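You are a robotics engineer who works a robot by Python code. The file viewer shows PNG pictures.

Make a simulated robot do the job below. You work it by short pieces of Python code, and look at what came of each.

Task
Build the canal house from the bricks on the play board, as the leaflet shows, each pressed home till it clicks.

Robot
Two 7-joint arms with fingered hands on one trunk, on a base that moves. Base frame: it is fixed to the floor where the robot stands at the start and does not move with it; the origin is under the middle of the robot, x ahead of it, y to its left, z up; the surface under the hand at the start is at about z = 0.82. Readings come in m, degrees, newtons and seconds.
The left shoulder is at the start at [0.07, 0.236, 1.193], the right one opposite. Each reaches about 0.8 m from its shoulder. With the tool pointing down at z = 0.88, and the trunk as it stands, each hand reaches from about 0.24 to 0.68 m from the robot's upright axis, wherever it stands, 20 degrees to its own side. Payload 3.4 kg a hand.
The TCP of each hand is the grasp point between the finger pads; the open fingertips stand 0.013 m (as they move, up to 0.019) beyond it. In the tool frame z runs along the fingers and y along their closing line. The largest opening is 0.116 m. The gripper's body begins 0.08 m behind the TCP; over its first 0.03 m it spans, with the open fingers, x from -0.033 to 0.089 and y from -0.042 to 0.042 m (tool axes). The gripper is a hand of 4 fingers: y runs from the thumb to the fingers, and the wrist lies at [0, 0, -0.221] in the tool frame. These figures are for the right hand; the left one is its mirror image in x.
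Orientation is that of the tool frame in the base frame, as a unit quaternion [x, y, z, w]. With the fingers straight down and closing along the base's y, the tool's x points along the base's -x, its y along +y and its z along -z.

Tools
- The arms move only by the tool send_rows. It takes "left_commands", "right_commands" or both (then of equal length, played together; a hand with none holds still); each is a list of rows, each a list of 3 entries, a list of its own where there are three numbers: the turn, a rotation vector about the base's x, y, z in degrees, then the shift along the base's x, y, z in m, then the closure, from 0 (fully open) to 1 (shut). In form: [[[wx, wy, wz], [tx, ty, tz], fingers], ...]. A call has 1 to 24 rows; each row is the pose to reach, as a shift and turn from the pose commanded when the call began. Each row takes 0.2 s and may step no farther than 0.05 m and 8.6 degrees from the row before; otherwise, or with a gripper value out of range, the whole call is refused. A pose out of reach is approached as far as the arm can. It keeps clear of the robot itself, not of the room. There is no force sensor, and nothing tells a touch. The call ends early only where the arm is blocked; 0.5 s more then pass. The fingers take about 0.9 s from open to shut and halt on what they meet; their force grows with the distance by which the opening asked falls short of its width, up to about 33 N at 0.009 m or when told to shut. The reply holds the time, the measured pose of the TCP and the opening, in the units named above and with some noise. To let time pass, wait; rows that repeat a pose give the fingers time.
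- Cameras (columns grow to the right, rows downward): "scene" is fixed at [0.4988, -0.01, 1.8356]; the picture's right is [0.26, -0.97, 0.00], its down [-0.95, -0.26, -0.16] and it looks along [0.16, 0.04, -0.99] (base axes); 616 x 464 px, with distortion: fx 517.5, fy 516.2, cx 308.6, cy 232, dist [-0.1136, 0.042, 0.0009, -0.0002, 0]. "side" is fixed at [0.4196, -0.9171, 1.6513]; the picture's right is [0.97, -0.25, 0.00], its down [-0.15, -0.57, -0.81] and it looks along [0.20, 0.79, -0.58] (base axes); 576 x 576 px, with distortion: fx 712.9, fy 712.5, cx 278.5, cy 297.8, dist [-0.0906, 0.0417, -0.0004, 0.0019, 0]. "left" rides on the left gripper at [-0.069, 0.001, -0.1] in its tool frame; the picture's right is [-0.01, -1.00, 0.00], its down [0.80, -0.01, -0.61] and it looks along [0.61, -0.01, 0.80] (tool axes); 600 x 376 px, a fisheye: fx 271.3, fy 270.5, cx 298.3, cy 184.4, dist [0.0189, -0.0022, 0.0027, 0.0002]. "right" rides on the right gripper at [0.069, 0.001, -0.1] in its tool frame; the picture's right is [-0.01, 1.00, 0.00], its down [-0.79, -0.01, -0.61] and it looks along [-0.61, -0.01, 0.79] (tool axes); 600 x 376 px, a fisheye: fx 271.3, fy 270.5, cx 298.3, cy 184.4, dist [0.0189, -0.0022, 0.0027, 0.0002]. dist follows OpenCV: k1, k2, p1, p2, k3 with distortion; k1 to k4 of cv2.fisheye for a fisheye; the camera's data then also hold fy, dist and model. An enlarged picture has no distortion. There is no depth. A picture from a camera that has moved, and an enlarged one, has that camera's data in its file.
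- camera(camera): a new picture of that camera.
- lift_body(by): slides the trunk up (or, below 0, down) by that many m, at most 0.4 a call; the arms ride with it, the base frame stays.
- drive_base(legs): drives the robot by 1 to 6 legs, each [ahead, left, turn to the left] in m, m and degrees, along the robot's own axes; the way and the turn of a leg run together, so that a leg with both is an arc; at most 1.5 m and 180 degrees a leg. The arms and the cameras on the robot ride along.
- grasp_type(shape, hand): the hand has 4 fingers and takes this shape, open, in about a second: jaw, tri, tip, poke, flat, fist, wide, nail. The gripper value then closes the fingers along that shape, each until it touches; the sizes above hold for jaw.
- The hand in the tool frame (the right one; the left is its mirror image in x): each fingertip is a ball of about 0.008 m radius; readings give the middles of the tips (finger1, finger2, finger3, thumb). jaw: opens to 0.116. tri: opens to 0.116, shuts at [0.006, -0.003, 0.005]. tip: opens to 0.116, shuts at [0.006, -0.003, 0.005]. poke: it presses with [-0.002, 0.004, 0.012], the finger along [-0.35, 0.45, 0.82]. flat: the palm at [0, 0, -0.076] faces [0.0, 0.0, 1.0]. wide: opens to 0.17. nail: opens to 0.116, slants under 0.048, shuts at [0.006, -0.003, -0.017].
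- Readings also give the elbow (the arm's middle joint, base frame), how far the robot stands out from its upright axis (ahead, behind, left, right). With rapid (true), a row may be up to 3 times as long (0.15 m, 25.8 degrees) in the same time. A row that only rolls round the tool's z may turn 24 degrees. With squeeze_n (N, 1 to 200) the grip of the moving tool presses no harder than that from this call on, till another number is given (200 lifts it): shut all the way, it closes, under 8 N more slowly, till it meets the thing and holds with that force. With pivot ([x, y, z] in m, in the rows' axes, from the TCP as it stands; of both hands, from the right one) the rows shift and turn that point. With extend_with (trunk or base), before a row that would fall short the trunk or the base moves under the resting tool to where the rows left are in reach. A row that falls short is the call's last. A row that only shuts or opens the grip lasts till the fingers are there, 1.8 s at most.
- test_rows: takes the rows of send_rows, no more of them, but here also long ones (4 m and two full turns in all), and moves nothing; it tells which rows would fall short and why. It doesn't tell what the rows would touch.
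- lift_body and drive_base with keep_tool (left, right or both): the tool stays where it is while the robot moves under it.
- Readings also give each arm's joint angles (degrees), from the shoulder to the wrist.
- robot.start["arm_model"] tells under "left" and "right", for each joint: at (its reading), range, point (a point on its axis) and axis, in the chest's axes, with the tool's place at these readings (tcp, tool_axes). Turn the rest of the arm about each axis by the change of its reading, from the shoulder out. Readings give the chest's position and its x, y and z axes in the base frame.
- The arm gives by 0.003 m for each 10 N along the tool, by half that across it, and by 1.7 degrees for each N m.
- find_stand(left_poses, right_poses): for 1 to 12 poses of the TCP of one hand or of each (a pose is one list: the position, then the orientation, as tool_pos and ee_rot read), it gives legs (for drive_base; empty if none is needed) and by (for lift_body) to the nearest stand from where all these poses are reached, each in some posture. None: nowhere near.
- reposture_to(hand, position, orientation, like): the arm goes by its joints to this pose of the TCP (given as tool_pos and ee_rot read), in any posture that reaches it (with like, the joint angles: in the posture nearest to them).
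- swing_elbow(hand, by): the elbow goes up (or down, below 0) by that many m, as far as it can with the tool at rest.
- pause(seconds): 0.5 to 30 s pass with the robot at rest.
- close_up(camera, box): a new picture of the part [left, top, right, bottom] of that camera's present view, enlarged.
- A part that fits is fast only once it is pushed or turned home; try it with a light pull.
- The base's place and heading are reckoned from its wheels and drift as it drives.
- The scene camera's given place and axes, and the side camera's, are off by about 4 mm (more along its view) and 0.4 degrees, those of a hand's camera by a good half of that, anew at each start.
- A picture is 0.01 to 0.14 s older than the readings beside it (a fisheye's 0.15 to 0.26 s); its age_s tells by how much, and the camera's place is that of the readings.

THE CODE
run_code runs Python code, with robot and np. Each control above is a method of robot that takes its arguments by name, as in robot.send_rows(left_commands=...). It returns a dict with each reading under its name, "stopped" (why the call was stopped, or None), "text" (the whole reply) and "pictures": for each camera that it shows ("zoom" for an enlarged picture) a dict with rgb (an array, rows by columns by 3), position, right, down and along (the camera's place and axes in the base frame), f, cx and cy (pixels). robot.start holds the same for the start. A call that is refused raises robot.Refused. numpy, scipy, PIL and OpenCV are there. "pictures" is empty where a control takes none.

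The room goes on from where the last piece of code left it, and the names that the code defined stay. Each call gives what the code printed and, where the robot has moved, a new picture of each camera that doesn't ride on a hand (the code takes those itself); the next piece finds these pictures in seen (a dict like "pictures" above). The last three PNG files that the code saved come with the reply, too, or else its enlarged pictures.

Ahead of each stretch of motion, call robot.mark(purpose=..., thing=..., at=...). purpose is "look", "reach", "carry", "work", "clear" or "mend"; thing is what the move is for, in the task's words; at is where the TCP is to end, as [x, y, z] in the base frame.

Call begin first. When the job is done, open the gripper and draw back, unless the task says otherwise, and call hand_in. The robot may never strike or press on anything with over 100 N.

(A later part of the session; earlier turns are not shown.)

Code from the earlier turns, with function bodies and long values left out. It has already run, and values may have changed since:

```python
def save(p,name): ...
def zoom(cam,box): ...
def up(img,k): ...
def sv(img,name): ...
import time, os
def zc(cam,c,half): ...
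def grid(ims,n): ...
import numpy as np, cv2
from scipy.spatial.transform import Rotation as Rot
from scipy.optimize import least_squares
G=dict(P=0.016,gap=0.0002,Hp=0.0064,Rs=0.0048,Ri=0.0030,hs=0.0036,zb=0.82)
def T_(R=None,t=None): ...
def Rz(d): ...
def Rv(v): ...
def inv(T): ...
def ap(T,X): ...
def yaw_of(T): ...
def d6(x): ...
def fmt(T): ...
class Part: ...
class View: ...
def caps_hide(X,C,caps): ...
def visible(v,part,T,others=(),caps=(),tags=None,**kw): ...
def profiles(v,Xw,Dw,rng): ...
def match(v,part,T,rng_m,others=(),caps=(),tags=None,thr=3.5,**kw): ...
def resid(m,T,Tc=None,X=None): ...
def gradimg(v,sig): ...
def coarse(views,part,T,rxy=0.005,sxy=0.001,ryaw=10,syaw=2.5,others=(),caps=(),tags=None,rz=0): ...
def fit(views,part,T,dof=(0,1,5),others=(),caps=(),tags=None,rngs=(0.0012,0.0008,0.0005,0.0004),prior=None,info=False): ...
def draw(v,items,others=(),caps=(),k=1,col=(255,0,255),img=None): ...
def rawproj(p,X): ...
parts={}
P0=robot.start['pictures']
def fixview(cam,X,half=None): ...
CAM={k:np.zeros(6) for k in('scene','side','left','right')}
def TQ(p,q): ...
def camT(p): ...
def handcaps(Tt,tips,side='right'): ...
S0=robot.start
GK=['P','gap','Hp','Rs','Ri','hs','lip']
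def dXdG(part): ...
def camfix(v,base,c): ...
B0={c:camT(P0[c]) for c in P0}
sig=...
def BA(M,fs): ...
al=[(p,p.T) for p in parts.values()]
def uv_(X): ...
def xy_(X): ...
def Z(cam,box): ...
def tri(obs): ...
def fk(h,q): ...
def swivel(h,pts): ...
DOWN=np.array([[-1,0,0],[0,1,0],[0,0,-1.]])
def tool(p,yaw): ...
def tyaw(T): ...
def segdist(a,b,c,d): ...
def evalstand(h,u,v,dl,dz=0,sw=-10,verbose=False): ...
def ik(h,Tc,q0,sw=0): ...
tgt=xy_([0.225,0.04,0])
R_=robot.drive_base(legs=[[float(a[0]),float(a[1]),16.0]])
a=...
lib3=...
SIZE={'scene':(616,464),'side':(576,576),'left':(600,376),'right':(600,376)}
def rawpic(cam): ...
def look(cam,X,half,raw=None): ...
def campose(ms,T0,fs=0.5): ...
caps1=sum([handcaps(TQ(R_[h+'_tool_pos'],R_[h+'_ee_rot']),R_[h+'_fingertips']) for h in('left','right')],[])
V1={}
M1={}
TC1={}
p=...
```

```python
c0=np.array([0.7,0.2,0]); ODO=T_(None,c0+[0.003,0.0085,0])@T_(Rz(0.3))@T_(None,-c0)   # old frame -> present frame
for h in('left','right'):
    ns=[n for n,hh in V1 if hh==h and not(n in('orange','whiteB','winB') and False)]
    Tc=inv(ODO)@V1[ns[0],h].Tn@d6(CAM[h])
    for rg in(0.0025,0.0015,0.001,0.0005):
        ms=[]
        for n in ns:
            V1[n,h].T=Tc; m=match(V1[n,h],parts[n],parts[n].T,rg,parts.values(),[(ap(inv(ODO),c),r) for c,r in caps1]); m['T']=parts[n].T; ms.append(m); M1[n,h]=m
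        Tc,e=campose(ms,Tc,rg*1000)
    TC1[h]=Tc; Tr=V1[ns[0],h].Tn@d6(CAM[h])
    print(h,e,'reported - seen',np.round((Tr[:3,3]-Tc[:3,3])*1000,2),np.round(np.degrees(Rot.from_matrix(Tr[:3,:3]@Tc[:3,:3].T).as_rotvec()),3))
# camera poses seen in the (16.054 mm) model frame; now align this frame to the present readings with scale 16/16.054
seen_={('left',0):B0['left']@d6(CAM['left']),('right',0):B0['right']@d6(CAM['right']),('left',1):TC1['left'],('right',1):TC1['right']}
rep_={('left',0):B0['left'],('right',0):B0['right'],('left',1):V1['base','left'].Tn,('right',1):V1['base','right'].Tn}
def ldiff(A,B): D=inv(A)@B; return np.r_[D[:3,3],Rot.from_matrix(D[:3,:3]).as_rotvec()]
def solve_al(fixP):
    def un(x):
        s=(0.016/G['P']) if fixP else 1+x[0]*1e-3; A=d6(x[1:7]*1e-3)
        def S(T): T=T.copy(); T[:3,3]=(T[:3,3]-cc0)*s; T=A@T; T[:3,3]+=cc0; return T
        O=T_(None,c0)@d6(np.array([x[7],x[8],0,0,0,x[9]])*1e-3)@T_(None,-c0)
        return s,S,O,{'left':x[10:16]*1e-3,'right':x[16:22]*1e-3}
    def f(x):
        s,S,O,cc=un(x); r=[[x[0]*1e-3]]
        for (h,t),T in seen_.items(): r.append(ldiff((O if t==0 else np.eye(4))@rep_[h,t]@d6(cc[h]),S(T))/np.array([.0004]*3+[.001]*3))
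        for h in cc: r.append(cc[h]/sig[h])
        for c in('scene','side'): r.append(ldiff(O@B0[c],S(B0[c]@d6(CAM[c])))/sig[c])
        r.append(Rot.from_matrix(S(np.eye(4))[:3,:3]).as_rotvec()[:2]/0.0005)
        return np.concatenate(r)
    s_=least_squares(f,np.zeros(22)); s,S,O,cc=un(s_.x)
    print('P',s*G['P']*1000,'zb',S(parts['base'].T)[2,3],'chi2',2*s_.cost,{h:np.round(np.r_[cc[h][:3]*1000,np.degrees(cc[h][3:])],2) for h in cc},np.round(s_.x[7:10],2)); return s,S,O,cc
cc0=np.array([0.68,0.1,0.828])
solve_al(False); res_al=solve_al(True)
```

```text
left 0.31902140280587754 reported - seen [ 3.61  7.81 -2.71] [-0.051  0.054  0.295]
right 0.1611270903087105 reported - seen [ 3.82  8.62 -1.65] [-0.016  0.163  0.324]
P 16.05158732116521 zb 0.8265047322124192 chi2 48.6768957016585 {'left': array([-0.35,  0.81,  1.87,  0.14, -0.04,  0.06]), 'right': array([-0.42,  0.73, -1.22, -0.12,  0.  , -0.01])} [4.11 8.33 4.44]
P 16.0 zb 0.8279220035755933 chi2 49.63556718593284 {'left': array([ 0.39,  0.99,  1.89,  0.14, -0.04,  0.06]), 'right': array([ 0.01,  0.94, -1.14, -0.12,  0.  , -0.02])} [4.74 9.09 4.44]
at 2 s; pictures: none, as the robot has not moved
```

```python
s,S,O,cc=res_al
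for p in parts.values():
    T=S(p.T); p.T=T_(Rz(yaw_of(T)),[T[0,3],T[1,3],0.8272])
for c in('scene','side'):
    T=S(B0[c]@d6(CAM[c])); T[2,3]+=0.8272-0.82792; CAM[c]=ldiff(B0[c],T)
CAM.update(cc)
for k in GK: G[k]*=s
G['zb']=0.8272
lib4=r'''
HS=('left','right'); LOG=[]; MOUNT={h:[] for h in HS}; ST={}
def note_reply(r):
    global R_
    R_=r; ent=dict(r={k:v for k,v in r.items() if k not in('pictures','text')})
    for h in HS:
        raw=rawpic(h); ST[h,'raw']=raw; Tn=camT(raw); ent[h]=Tn
        MOUNT[h].append(inv(TQ(r[h+'_tool_pos'],r[h+'_ee_rot']))@Tn)
    ent['cmd']={h:CMD[h].copy() for h in HS} if 'CMD' in globals() else None
    LOG.append(ent)
    if r.get('stopped'): print('STOPPED:',r['stopped'])
def Tool(h): return camT(ST[h,'raw'])@inv(MN[h])
def tips(h): return np.array(R_[h+'_fingertips'])
'''
open('lib4.py','w').write(lib4); exec(lib4)
MN={'left':T_(Rot.from_euler('ZYX',[-90.5,0,-37.34],degrees=True).as_matrix(),[-0.069,0.0008,-0.1]),'right':T_(Rot.from_euler('ZYX',[90.5,0,-37.34],degrees=True).as_matrix(),[0.069,0.0008,-0.1])}
note_reply(R_)
robot.mark(purpose='reach',thing='grey plates',at=[float(x) for x in parts['greyA'].T[:3,3]+[0,0,0.05]])
for h in HS:
    note_reply(robot.grasp_type(shape='tip',hand=h))
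print(R_['text'])
for h in HS: print(h,fmt(Tool(h)),fmt(MOUNT[h][-1]))
sv(np.vstack([up(ST[h,'raw']['rgb'],1.5) for h in HS]),'a.png')
sv(grid([look('side',Tool('left')[:3,3]+[0,0,.04],0.1).rgb,look('scene',Tool('left')[:3,3]+[0,0,.03],0.08).rgb,look('side',Tool('right')[:3,3]+[0,0,.04],0.1).rgb,look('scene',Tool('right')[:3,3]+[0,0,.03],0.08).rgb],2),'b.png')
```

```text
time: 4.2
left_tool_pos: [0.613, 0.4521, 1.1394]
left_ee_rot: [-0.143, 0.99, 0.0, -0.001]
left_opening: 0.1159
left_shape: tip
left_fingertips: [[-0.0191, 0.0665, 0.0057], [0.0199, 0.0665, 0.0051], [0.0181, -0.0659, 0.0049], [-0.0188, -0.0659, 0.0044]]
left_joint angles: [97.1, 45.2, -69.4, 91.8, -83.6, 115.3, -41.0]
left_elbow: [0.3652, 0.576, 1.229]
right_tool_pos: [0.7444, 0.0961, 1.1434]
right_ee_rot: [-0.142, 0.99, -0.001, 0.0]
right_opening: 0.1159
right_shape: tip
right_fingertips: [[0.0192, 0.0662, 0.0054], [-0.0188, 0.0665, 0.0055], [-0.0189, -0.0665, 0.0051], [0.0186, -0.0659, 0.0052]]
right_joint angles: [100.3, 31.8, -73.3, 81.1, -84.3, 113.1, 141.8]
right_elbow: [0.6109, -0.1519, 1.2464]
trunk travel left (down, up): [-0.7, 0.24]
robot x, y, heading: [0.2108, 0.1021, 16.5]
stands out: [0.579, 0.263, 0.485, 0.43]
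chest position: [0.2171, 0.1029, 1.1927]
chest axes: [[0.9595, 0.2817, -0.0032], [-0.2817, 0.9595, -0.0003], [0.003, 0.0012, 1.0]]
left xyz   613.54   452.23  1140.04  yaw -163.59 pitch  -0.20 roll -179.93 xyz   -69.70     0.88  -100.54  yaw  -90.47 pitch   0.09 roll -37.42
right xyz   744.70    95.86  1144.27  yaw -163.66 pitch  -0.11 roll -179.92 xyz    68.62     0.41  -100.98  yaw   90.49 pitch   0.04 roll -37.25
at 4 s; pictures: scene, side, a.png, b.png
```

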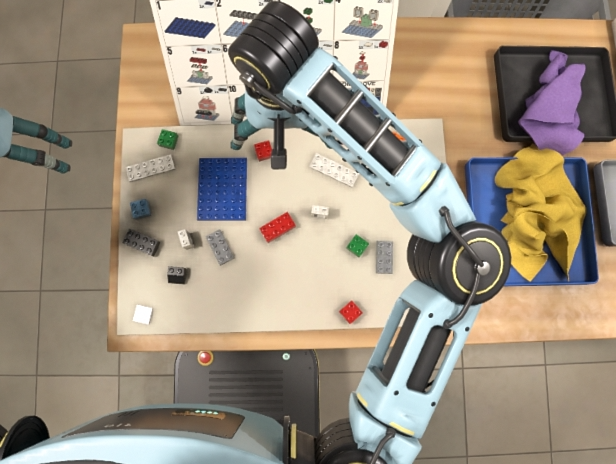

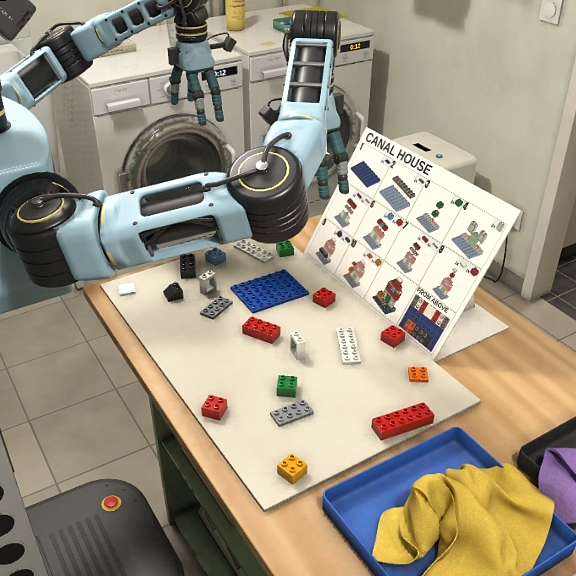

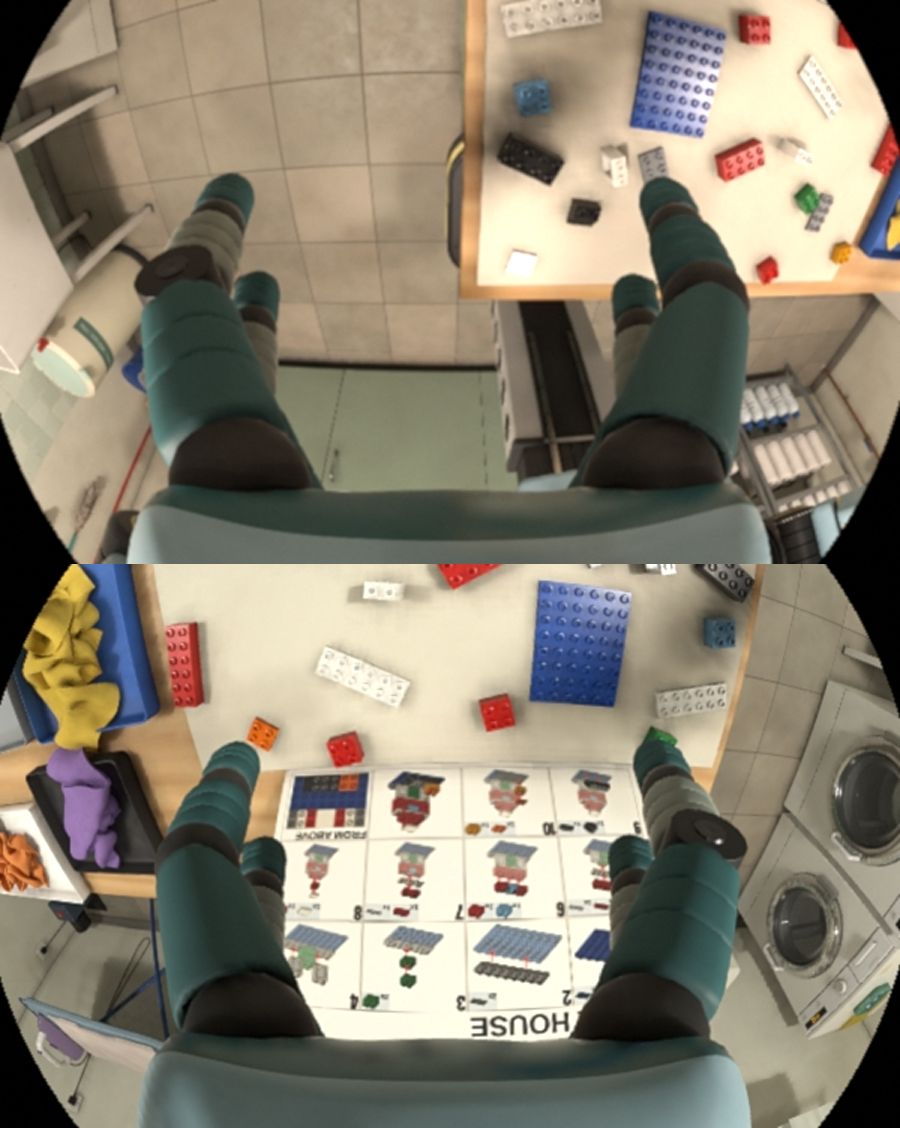

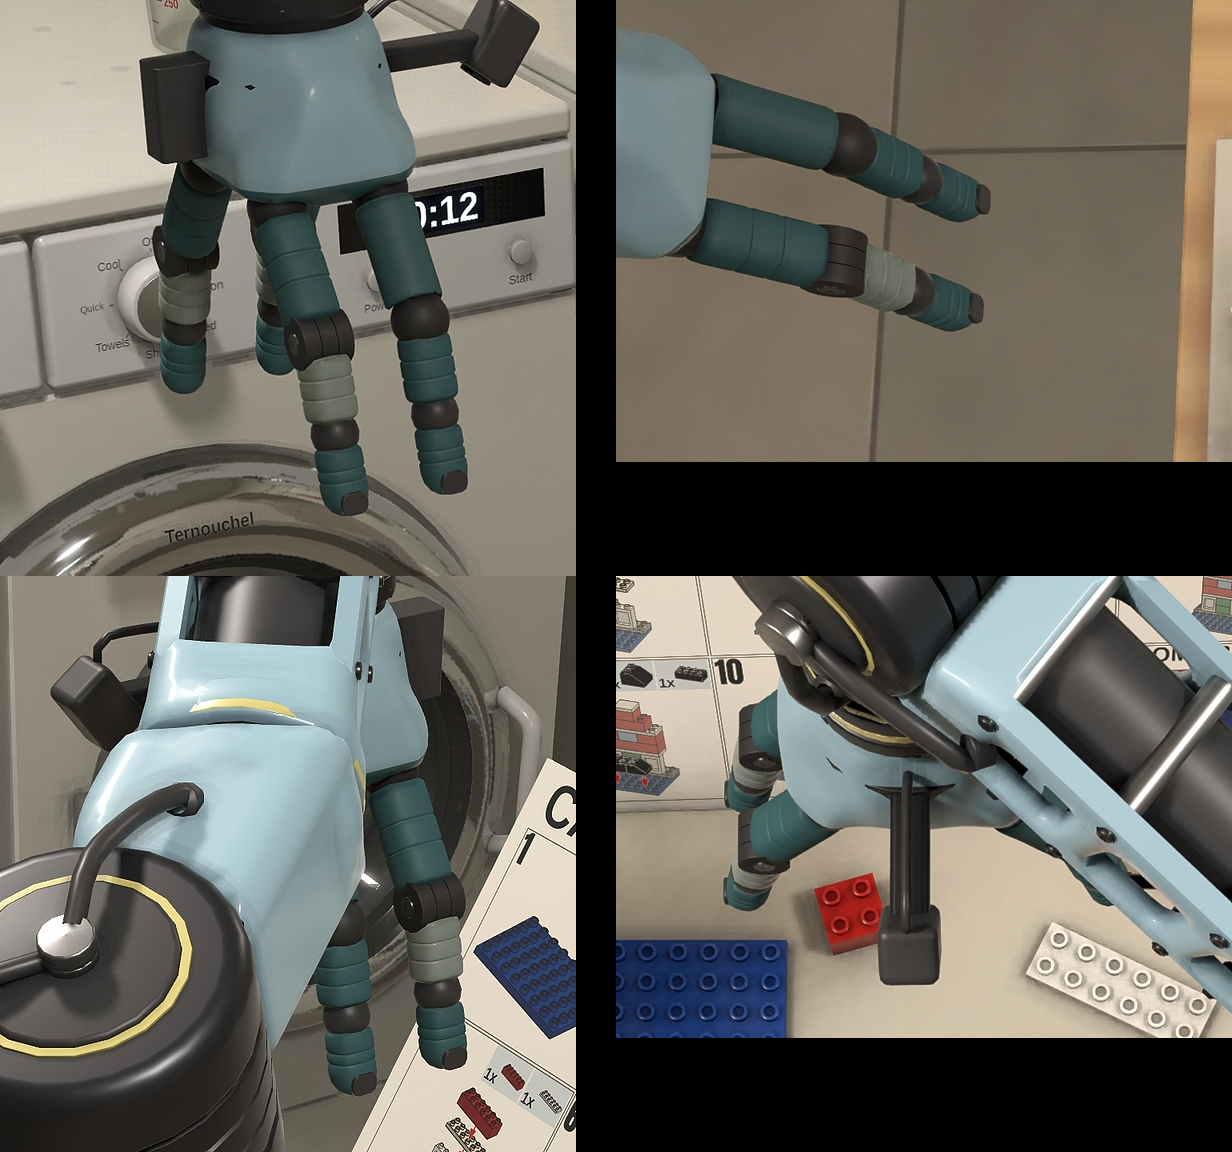

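```python
lib5=r'''
from scipy.interpolate import BSpline
def P2T(p): return T_(Rz(p[3])@Rot.from_euler('YX',[p[4],p[5]],degrees=True).as_matrix()@DOWN,p[:3])
def T2P(T,near=0):
    e=Rot.from_matrix(T[:3,:3]@DOWN.T).as_euler('ZYX',degrees=True); e[0]=near+(e[0]-near+180)%360-180
    return np.r_[T[:3,3],e]
def clo(w): return float(np.clip(1-w/0.116,0,1))
def curve(ctrl,n=400):
    ctrl=np.array(ctrl,float); k=min(2,len(ctrl)-1)
    t=np.r_[[0]*k,np.linspace(0,1,len(ctrl)-k+1),[1]*k]
    return BSpline(t,ctrl,k)(np.linspace(0,1,n))
def timed(c,v=0.04,w=8.0,wroll=None,n=None,ease=1.5):
    """c: dense (N,7) path incl. closure -> rows (poses), eased at both ends"""
    d=np.diff(c,axis=0); ww=wroll if (wroll and abs(c[:,4:6]).max()<0.6) else w
    ds=np.sqrt((np.linalg.norm(d[:,:3],axis=1)/v)**2+(np.linalg.norm(d[:,3:6],axis=1)/ww)**2+(d[:,6]/0.5)**2)+1e-9
    s=np.r_[0,np.cumsum(ds)]; L=s[-1]
    if n is None: n=max(1,int(np.ceil(L+min(ease,L*1.5))))
    tt=np.linspace(0,n,400); e=min(ease,n/2); vel=np.minimum(1,np.minimum(tt,n-tt)/e+1e-9); ss=np.cumsum(vel); ss=(ss-ss[0])/(ss[-1]-ss[0])*L
    q=np.interp(np.arange(1,n+1),tt,ss)
    return np.array([[np.interp(x,s,c[:,k]) for k in range(7)] for x in q])
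def torows(h,ps):
    T0=P2T(CMD[h]); out=[]
    for p in ps:
        T=P2T(p); out.append([[float(x) for x in np.degrees(Rot.from_matrix(T[:3,:3]@T0[:3,:3].T).as_rotvec())],[float(x) for x in p[:3]-CMD[h][:3]],float(np.clip(p[6],0,1))])
    return out
def play(left=None,right=None,test=False,**kw):
    ps={h:np.array(p,float) for h,p in(('left',left),('right',right)) if p is not None}
    n=max(len(p) for p in ps.values())
    ps={h:np.vstack([p]+[p[-1:]]*(n-len(p))) for h,p in ps.items()}
    if test: return robot.test_rows(**{h+'_commands':torows(h,p[:24]) for h,p in ps.items()})['text']
    nch=int(np.ceil(n/24)); m=int(np.ceil(n/nch))
    for a in range(0,n,m):
        r=robot.send_rows(**{h+'_commands':torows(h,p[a:a+m]) for h,p in ps.items()},**kw)
        for h,p in ps.items(): CMD[h]=p[a:a+m][-1].copy()
        note_reply(r)
        if r.get('stopped'): print(r['text']); break
    return r
def status(hs=HS):
    for h in hs:
        p=T2P(Tool(h),CMD[h][3]); d=p-CMD[h][:6]
        print(h,'t',R_['time'],'at',np.round(p[:3]*1000,1),np.round(p[3:],2),'err',np.round(d[:3]*1000,2),np.round(d[3:],2),'open',R_[h+'_opening'],'q',R_[h+'_joint angles'])
        print('   tips',(tips(h)*1000).round(1).tolist())
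def mark(purpose,thing,p): robot.mark(purpose=purpose,thing=thing,at=[float(x) for x in p[:3]])
'''
open('lib5.py','w').write(lib5); exec(lib5)
CMD={h:np.r_[Tool(h)[:3,3],16.4,0,0,0] for h in HS}
gl=np.r_[parts['greyA'].T[:2,3],G['zb']+0.07,yaw_of(parts['greyA'].T)+180,0,0,clo(0.043)]
gr=np.r_[parts['greyB'].T[:2,3],G['zb']+0.07,yaw_of(parts['greyB'].T),0,0,clo(0.043)]
U=lambda z: np.array([0,0,z,0,0,0,0.])
cl=curve([CMD['left'],gl+U(0.07),gl]); cr=curve([CMD['right'],gr+U(0.07),gr])
pr=timed(cr,wroll=18); pl=timed(cl,n=len(pr)); print(len(pr),gl,gr)
print(play(pl,pr,test=True))
```

```text
16 [ 0.59441923  0.19649727  0.8972     42.84212593  0.          0.
  0.62931034] [ 6.59375202e-01 -1.16695341e-01  8.97200000e-01 -1.66931768e+02
  0.00000000e+00  0.00000000e+00  6.29310345e-01]
right hand would fall short: row 5, 6, 7, 8, 9, 10, 11, 12, 13, 14, 15 (row 5: joint 3, 7 at its end (1 is at the shoulder); short by 0.016 m and 10.0 degrees; another posture of the arm reaches the last pose; with extend_with the robot looks for a place from which the rows are in reach)
left fingertips at the last pose, as now bent (base frame): [[0.562, 0.258, 0.892], [0.534, 0.232, 0.892], [0.624, 0.135, 0.892], [0.652, 0.161, 0.892]]
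right fingertips at the last pose, as now bent (base frame): [[0.693, -0.178, 0.892], [0.656, -0.186, 0.892], [0.626, -0.058, 0.892], [0.663, -0.049, 0.892]]
at 4 s; pictures: scene, side
```

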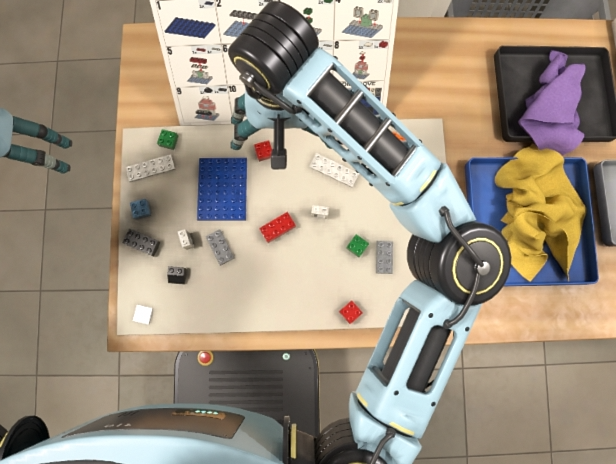

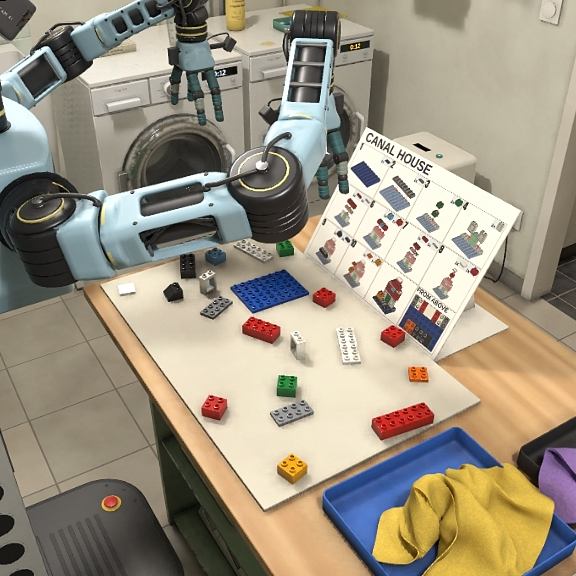

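```python
gr[3]+=360
cr=curve([CMD['right'],gr+U(0.07),gr]); pr=timed(cr,wroll=18); pl=timed(cl,n=len(pr))
t_=play(pl,pr,test=True); print(len(pr),t_)
if 'short' not in t_.split('\n')[0] or 'no row' in t_:
    mark('reach','grey plates',gl)
    try: play(pl,pr)
    except robot.Refused as e: print('refused',e)
    status()
    sv(np.vstack([up(ST[h,'raw']['rgb'],1.5) for h in HS]),'a.png')
    sv(grid([look('side',Tool('left')[:3,3]+[0,0,.02],0.1).rgb,look('scene',Tool('left')[:3,3]+[0,0,.01],0.08).rgb,look('side',Tool('right')[:3,3]+[0,0,.02],0.1).rgb,look('scene',Tool('right')[:3,3]+[0,0,.01],0.08).rgb],2),'b.png')
```

```text
15 every row is in reach
left fingertips at the last pose, as now bent (base frame): [[0.562, 0.258, 0.892], [0.534, 0.232, 0.892], [0.624, 0.135, 0.892], [0.652, 0.161, 0.892]]
right fingertips at the last pose, as now bent (base frame): [[0.693, -0.178, 0.892], [0.656, -0.186, 0.892], [0.626, -0.058, 0.892], [0.663, -0.049, 0.892]]
refused row 2 steps farther than a row can; nothing moved
left t 4.2 at [ 613.5  452.2 1140. ] [16.41  0.2  -0.07] err [0. 0. 0.] [ 0.01  0.2  -0.07] open 0.1159 q [97.1, 45.2, -69.4, 91.8, -83.6, 115.3, -41.0]
   tips [[-19.1, 66.5, 5.7], [19.9, 66.5, 5.1], [18.1, -65.9, 4.9], [-18.8, -65.9, 4.4]]
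right t 4.2 at [ 744.7   95.9 1144.3] [16.34  0.11 -0.08] err [0. 0. 0.] [-0.06  0.11 -0.08] open 0.1159 q [100.3, 31.8, -73.3, 81.1, -84.3, 113.1, 141.8]
   tips [[19.2, 66.2, 5.4], [-18.8, 66.5, 5.5], [-18.9, -66.5, 5.1], [18.6, -65.9, 5.2]]
at 4 s; pictures: scene, side, a.png, b.png
```

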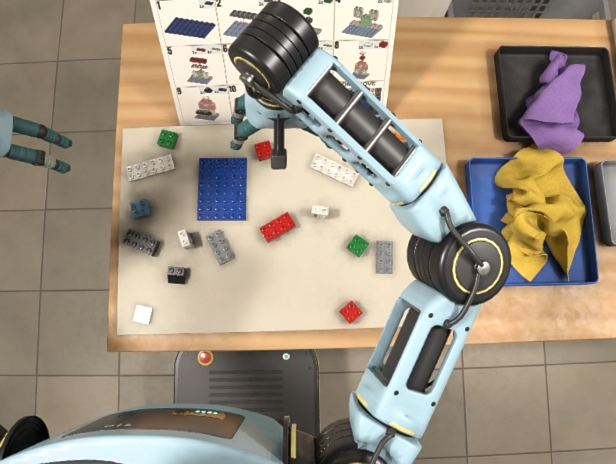

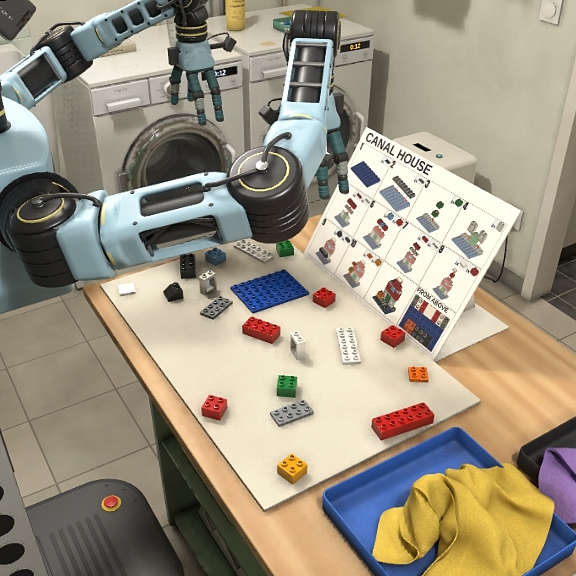

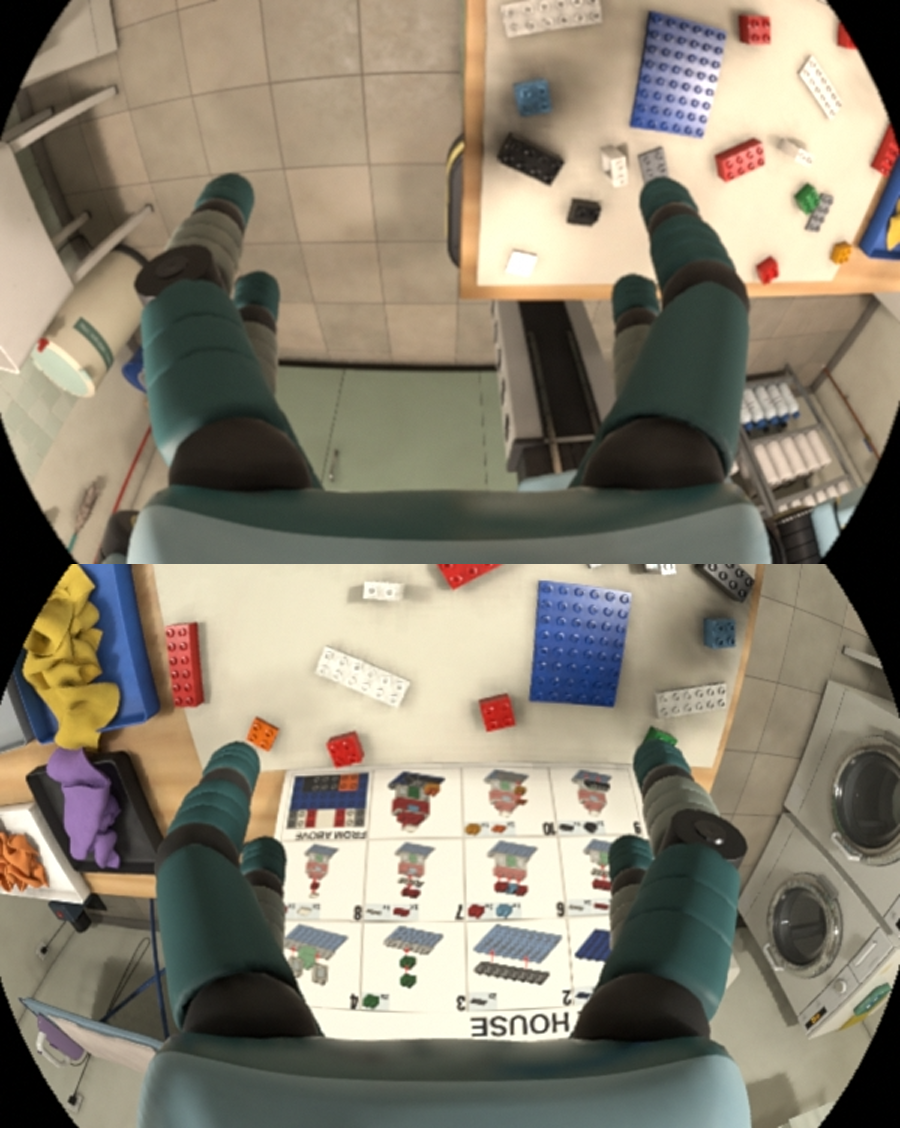

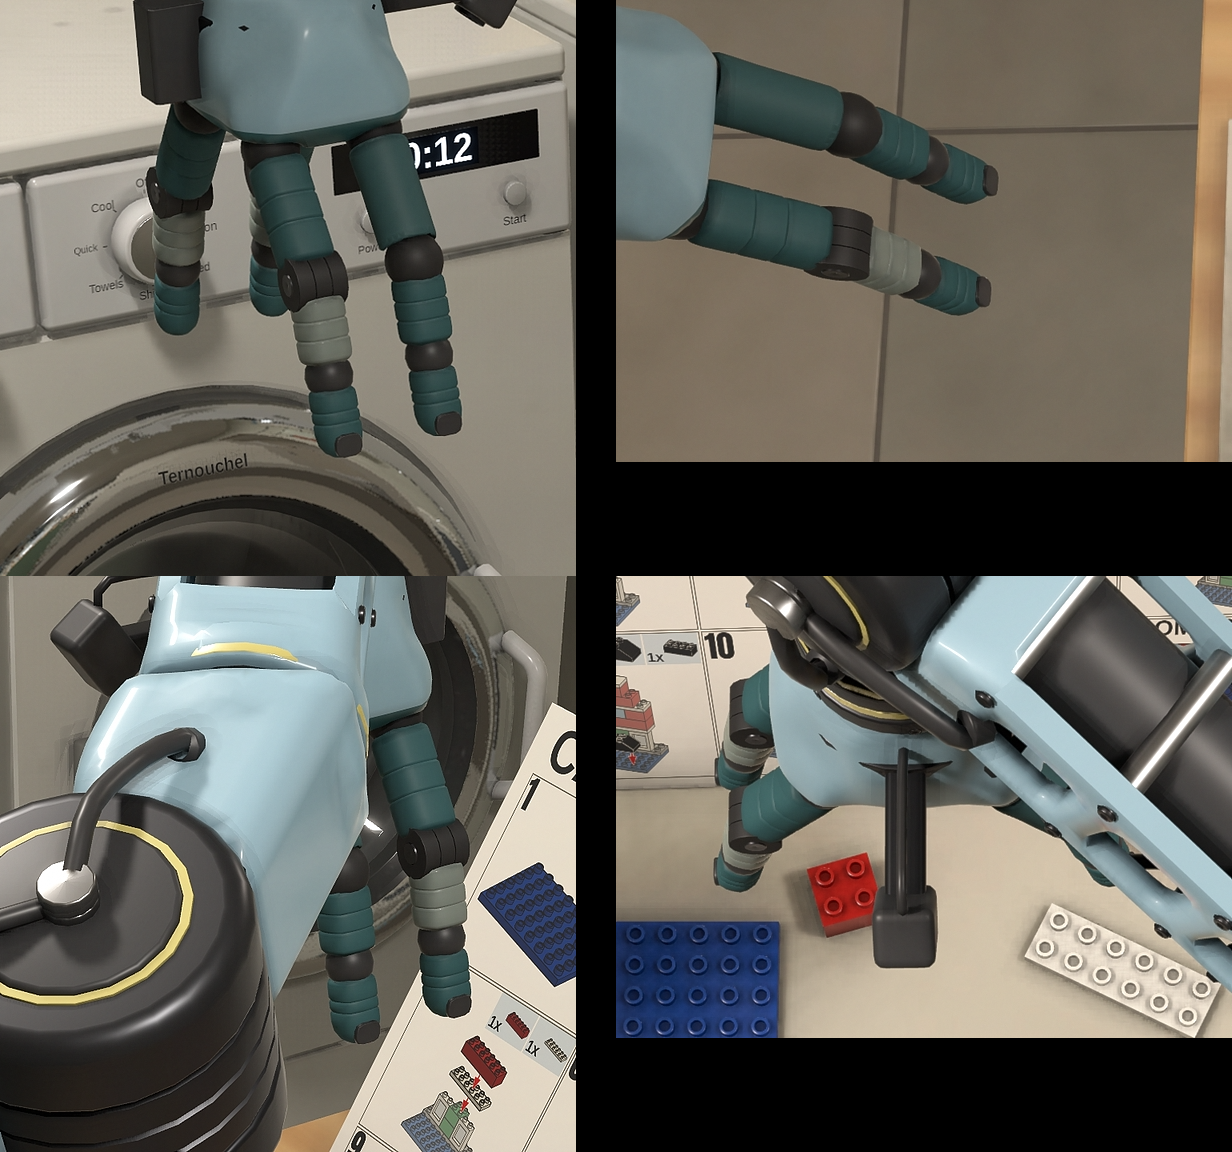

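```python
def timed(c,v=0.042,w=8.2,n=None,ease=1.5):
    d=np.diff(c,axis=0)
    ds=((np.linalg.norm(d[:,:3],axis=1)/v)**6+(np.linalg.norm(d[:,3:6],axis=1)/w)**6+(abs(d[:,6])/0.5)**6)**(1/6)+1e-9
    s=np.r_[0,np.cumsum(ds)]; L=s[-1]
    if n is None: n=max(1,int(np.ceil(L+min(ease,L*1.5))))
    tt=np.linspace(0,n,400); e=min(ease,n/2); vel=np.minimum(1,np.minimum(tt,n-tt)/e+1e-9); ss=np.cumsum(vel); ss=(ss-ss[0])/(ss[-1]-ss[0])*L
    q=np.interp(np.arange(1,n+1),tt,ss)
    return np.array([[np.interp(x,s,c[:,k]) for k in range(7)] for x in q])
def spread(c,a=0.,b=1.,cols=(3,4,5)):
    s=np.r_[0,np.cumsum(np.linalg.norm(np.diff(c[:,:3],axis=0),axis=1))]; s/=s[-1]; f=np.clip((s-a)/(b-a),0,1)
    c=c.copy()
    for k in cols: c[:,k]=c[0,k]+f*(c[-1,k]-c[0,k])
    return c
cr=spread(cr); pr=timed(cr); pl=timed(cl,n=len(pr))
t_=play(pl,pr,test=True); print(len(pr),t_.split('\n')[0])
if t_.startswith('every row'):
    mark('reach','grey plates',gl)
    play(pl,pr); status()
    sv(np.vstack([up(ST[h,'raw']['rgb'],1.5) for h in HS]),'a.png')
    sv(grid([look('side',Tool('left')[:3,3]+[0,0,.02],0.1).rgb,look('scene',Tool('left')[:3,3]+[0,0,.01],0.08).rgb,look('side',Tool('right')[:3,3]+[0,0,.02],0.1).rgb,look('scene',Tool('right')[:3,3]+[0,0,.01],0.08).rgb],2),'b.png')
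```

```text
24 every row is in reach
left t 10.2 at [593.2 194.1 899. ] [42.86  0.18  0.1 ] err [-1.2  -2.4   1.81] [0.02 0.18 0.1 ] open 0.0418 q [87.2, 15.1, -100.2, 100.5, -94.8, 79.7, 22.6]
   tips [[-18.7, 28.9, 4.3], [19.2, 28.5, 4.2], [19.1, -28.4, 5.0], [-19.3, -29.3, 5.0]]
right t 10.2 at [ 659.3 -116.6  898.2] [ 1.9296e+02 -2.0000e-02 -6.0000e-02] err [-0.05  0.09  1.02] [-0.11 -0.02 -0.06] open 0.0429 q [79.1, 85.1, -93.5, 125.0, -99.2, 78.7, -45.7]
   tips [[19.8, 29.1, 4.4], [-19.3, 28.6, 3.3], [-18.7, -29.3, 4.3], [18.7, -29.5, 3.9]]
at 10 s; pictures: scene, side, a.png, b.png
```

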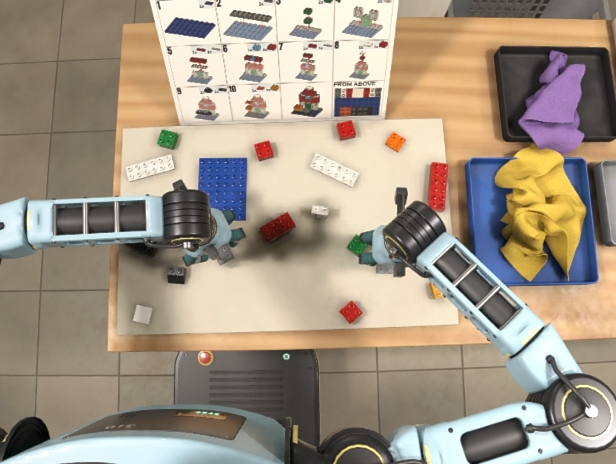

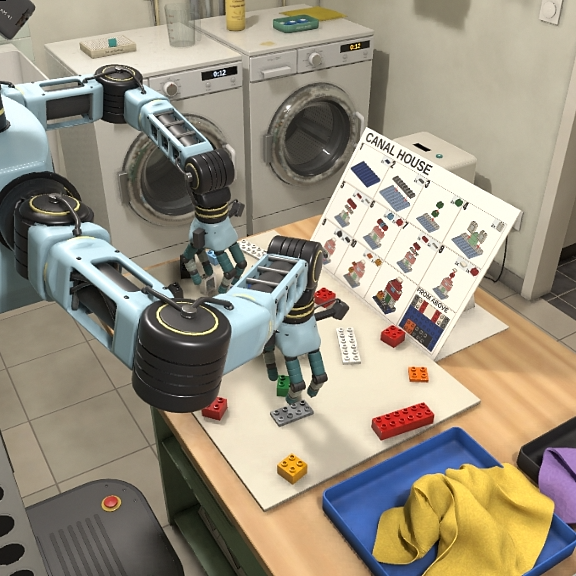

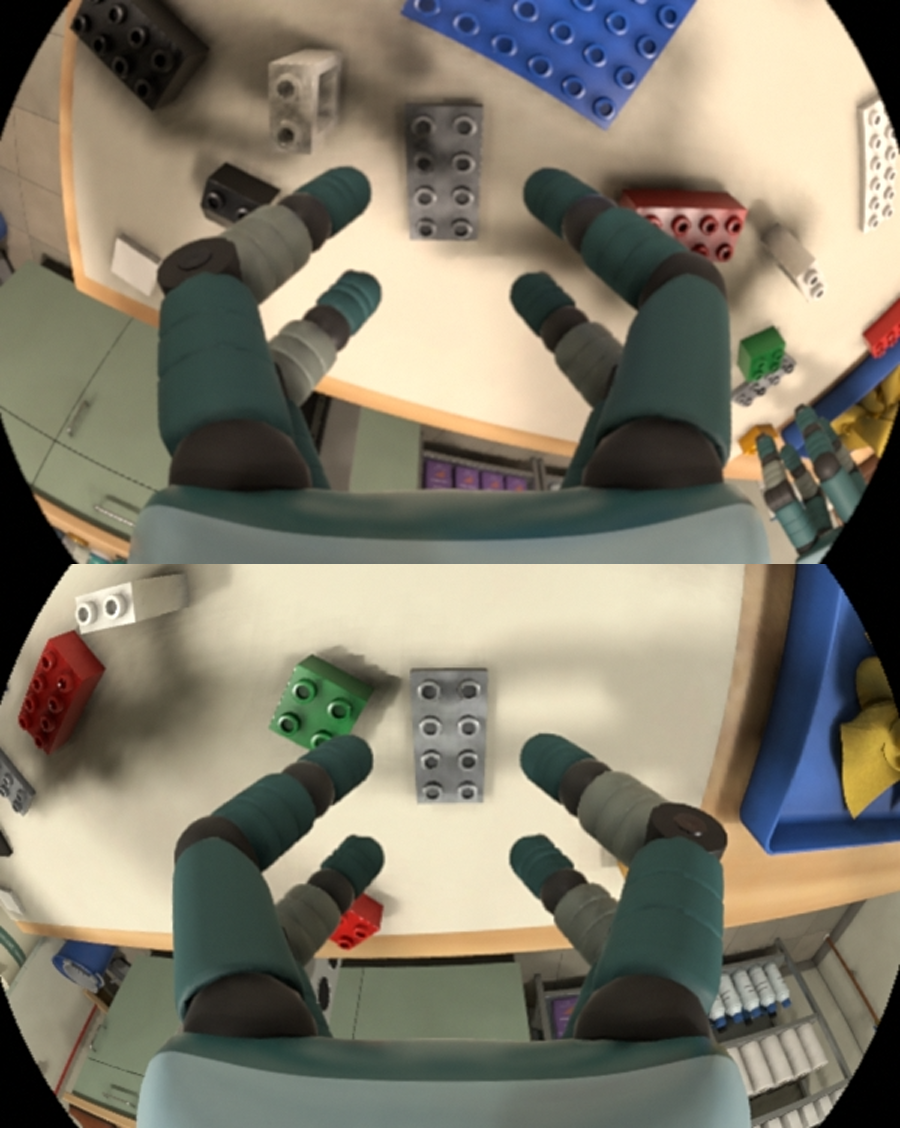

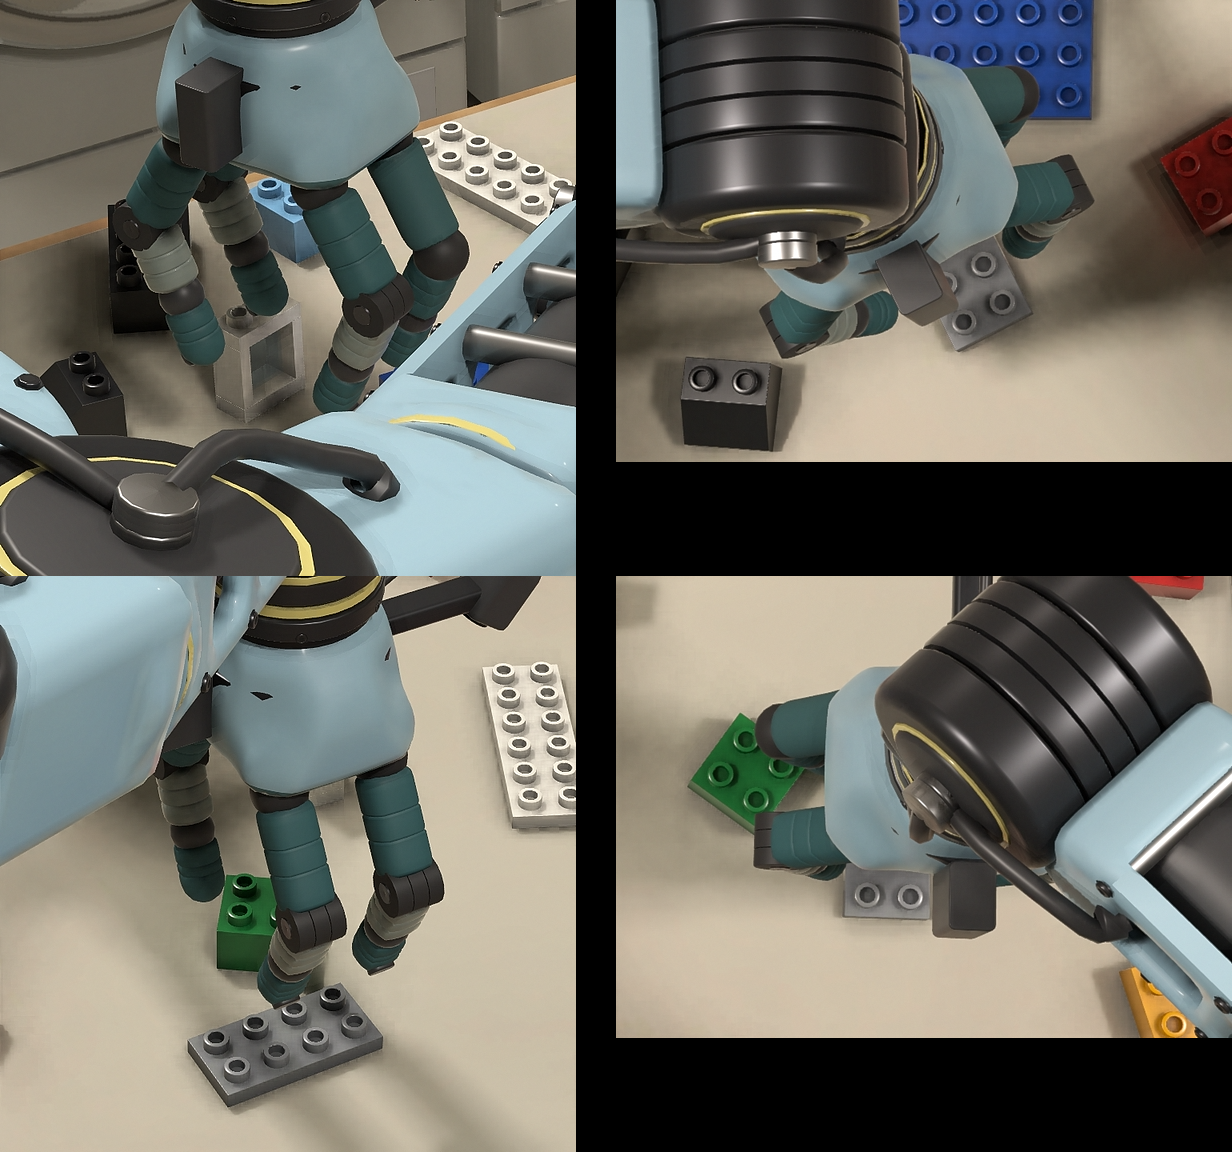

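```python
print(R_['left_shape'],R_['right_shape'])
def toolview(h,box):
    v=View(zoom(h,box),h); v.T=MN[h]@d6(CAM[h]); return v
def gridx(v,x0,k=1.5):
    img=up(v.rgb,k)
    for y in np.arange(-0.07,0.0701,0.01):
        a,b=v.proj([[x0,y,-0.075],[x0,y,0.02]])*k; cv2.line(img,tuple(a.astype(int)),tuple(b.astype(int)),(255,255,0),1,cv2.LINE_AA); cv2.putText(img,'%d'%round(y*1000),tuple(b.astype(int)),0,0.4,(255,0,0),1)
    for z in np.arange(-0.07,0.0201,0.01):
        a,b=v.proj([[x0,-0.07,z],[x0,0.07,z]])*k; cv2.line(img,tuple(a.astype(int)),tuple(b.astype(int)),(255,255,0),1,cv2.LINE_AA)
        c=v.proj([x0,0.0,z])*k; cv2.putText(img,'%d'%round(z*1000),tuple(c.astype(int)),0,0.4,(255,0,0),1)
    return img
fr=toolview('right',[290,90,500,300]); fl=toolview('right',[105,90,315,300])
def drawtips(v,img,h,k=1.5):
    for t in tips(h):
        c=v.proj(t)*k; cv2.circle(img,tuple(c.astype(int)),int(0.008*v.scale(t)*k),(255,0,255),1,cv2.LINE_AA)
    return img
sv(drawtips(fr,gridx(fr,0.019),'right'),'a.png'); sv(drawtips(fl,gridx(fl,0.019),'right'),'b.png')
for h,ns in(('left',['greyA','winA','base','red4']),('right',['greyB','greenB'])):
    caps=handcaps(Tool(h),tips(h))
    for n in ns:
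        p=parts[n]; v=look(h,p.T[:3,3]+[0,0,.005],max(0.035,0.011*p.nx),ST[h,'raw'])
        T=coarse([v],p,p.T,rxy=0.004,ryaw=0,others=parts.values(),caps=caps)
        T,st,m=fit([v],p,T,dof=range(6) if n.startswith('grey') else (0,1,2,5),others=parts.values(),caps=caps,info=True)
        print(h,n,np.round((T[:3,3]-p.T[:3,3])*1000,2),fmt(T),st)
        if n.startswith('grey'): ST[h,'img']=draw(v,[(p,T)],parts.values(),caps)
sv(grid([ST[h,'img'] for h in HS],2),'c.png')
```

```text
tip tip
left greyA [-3.65 -2.21  1.46] xyz   590.77   194.29   828.66  yaw -136.93 pitch   0.36 roll  -0.65 {'n': 389, 'nvis': 477, 'med': 0.8207045881007965}
left winA [-3.17 -2.4   3.44] xyz   586.69   258.96   830.64  yaw -145.01 pitch   0.00 roll   0.00 {'n': 165, 'nvis': 248, 'med': 0.5456624431111678}
left base [-4.37 -2.99  3.2 ] xyz   703.39   223.21   830.40  yaw   15.31 pitch   0.00 roll   0.00 {'n': 1524, 'nvis': 1542, 'med': 0.18254102026361388}
left red4 [-4.67 -2.04 -1.49] xyz   655.90    96.23   825.71  yaw  -43.74 pitch   0.00 roll   0.00 {'n': 141, 'nvis': 260, 'med': 0.5899605583005316}
right greyB [-2.28 -1.52  2.45] xyz   657.09  -118.21   829.65  yaw -166.87 pitch  -0.18 roll  -0.07 {'n': 455, 'nvis': 477, 'med': 0.18633473234760736}
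right greenB [-2.33 -1.53  2.76] xyz   664.03   -61.83   829.96  yaw -111.16 pitch   0.00 roll   0.00 {'n': 234, 'nvis': 235, 'med': 0.4521967297188205}
at 10 s; pictures: a.png, b.png, c.png
```

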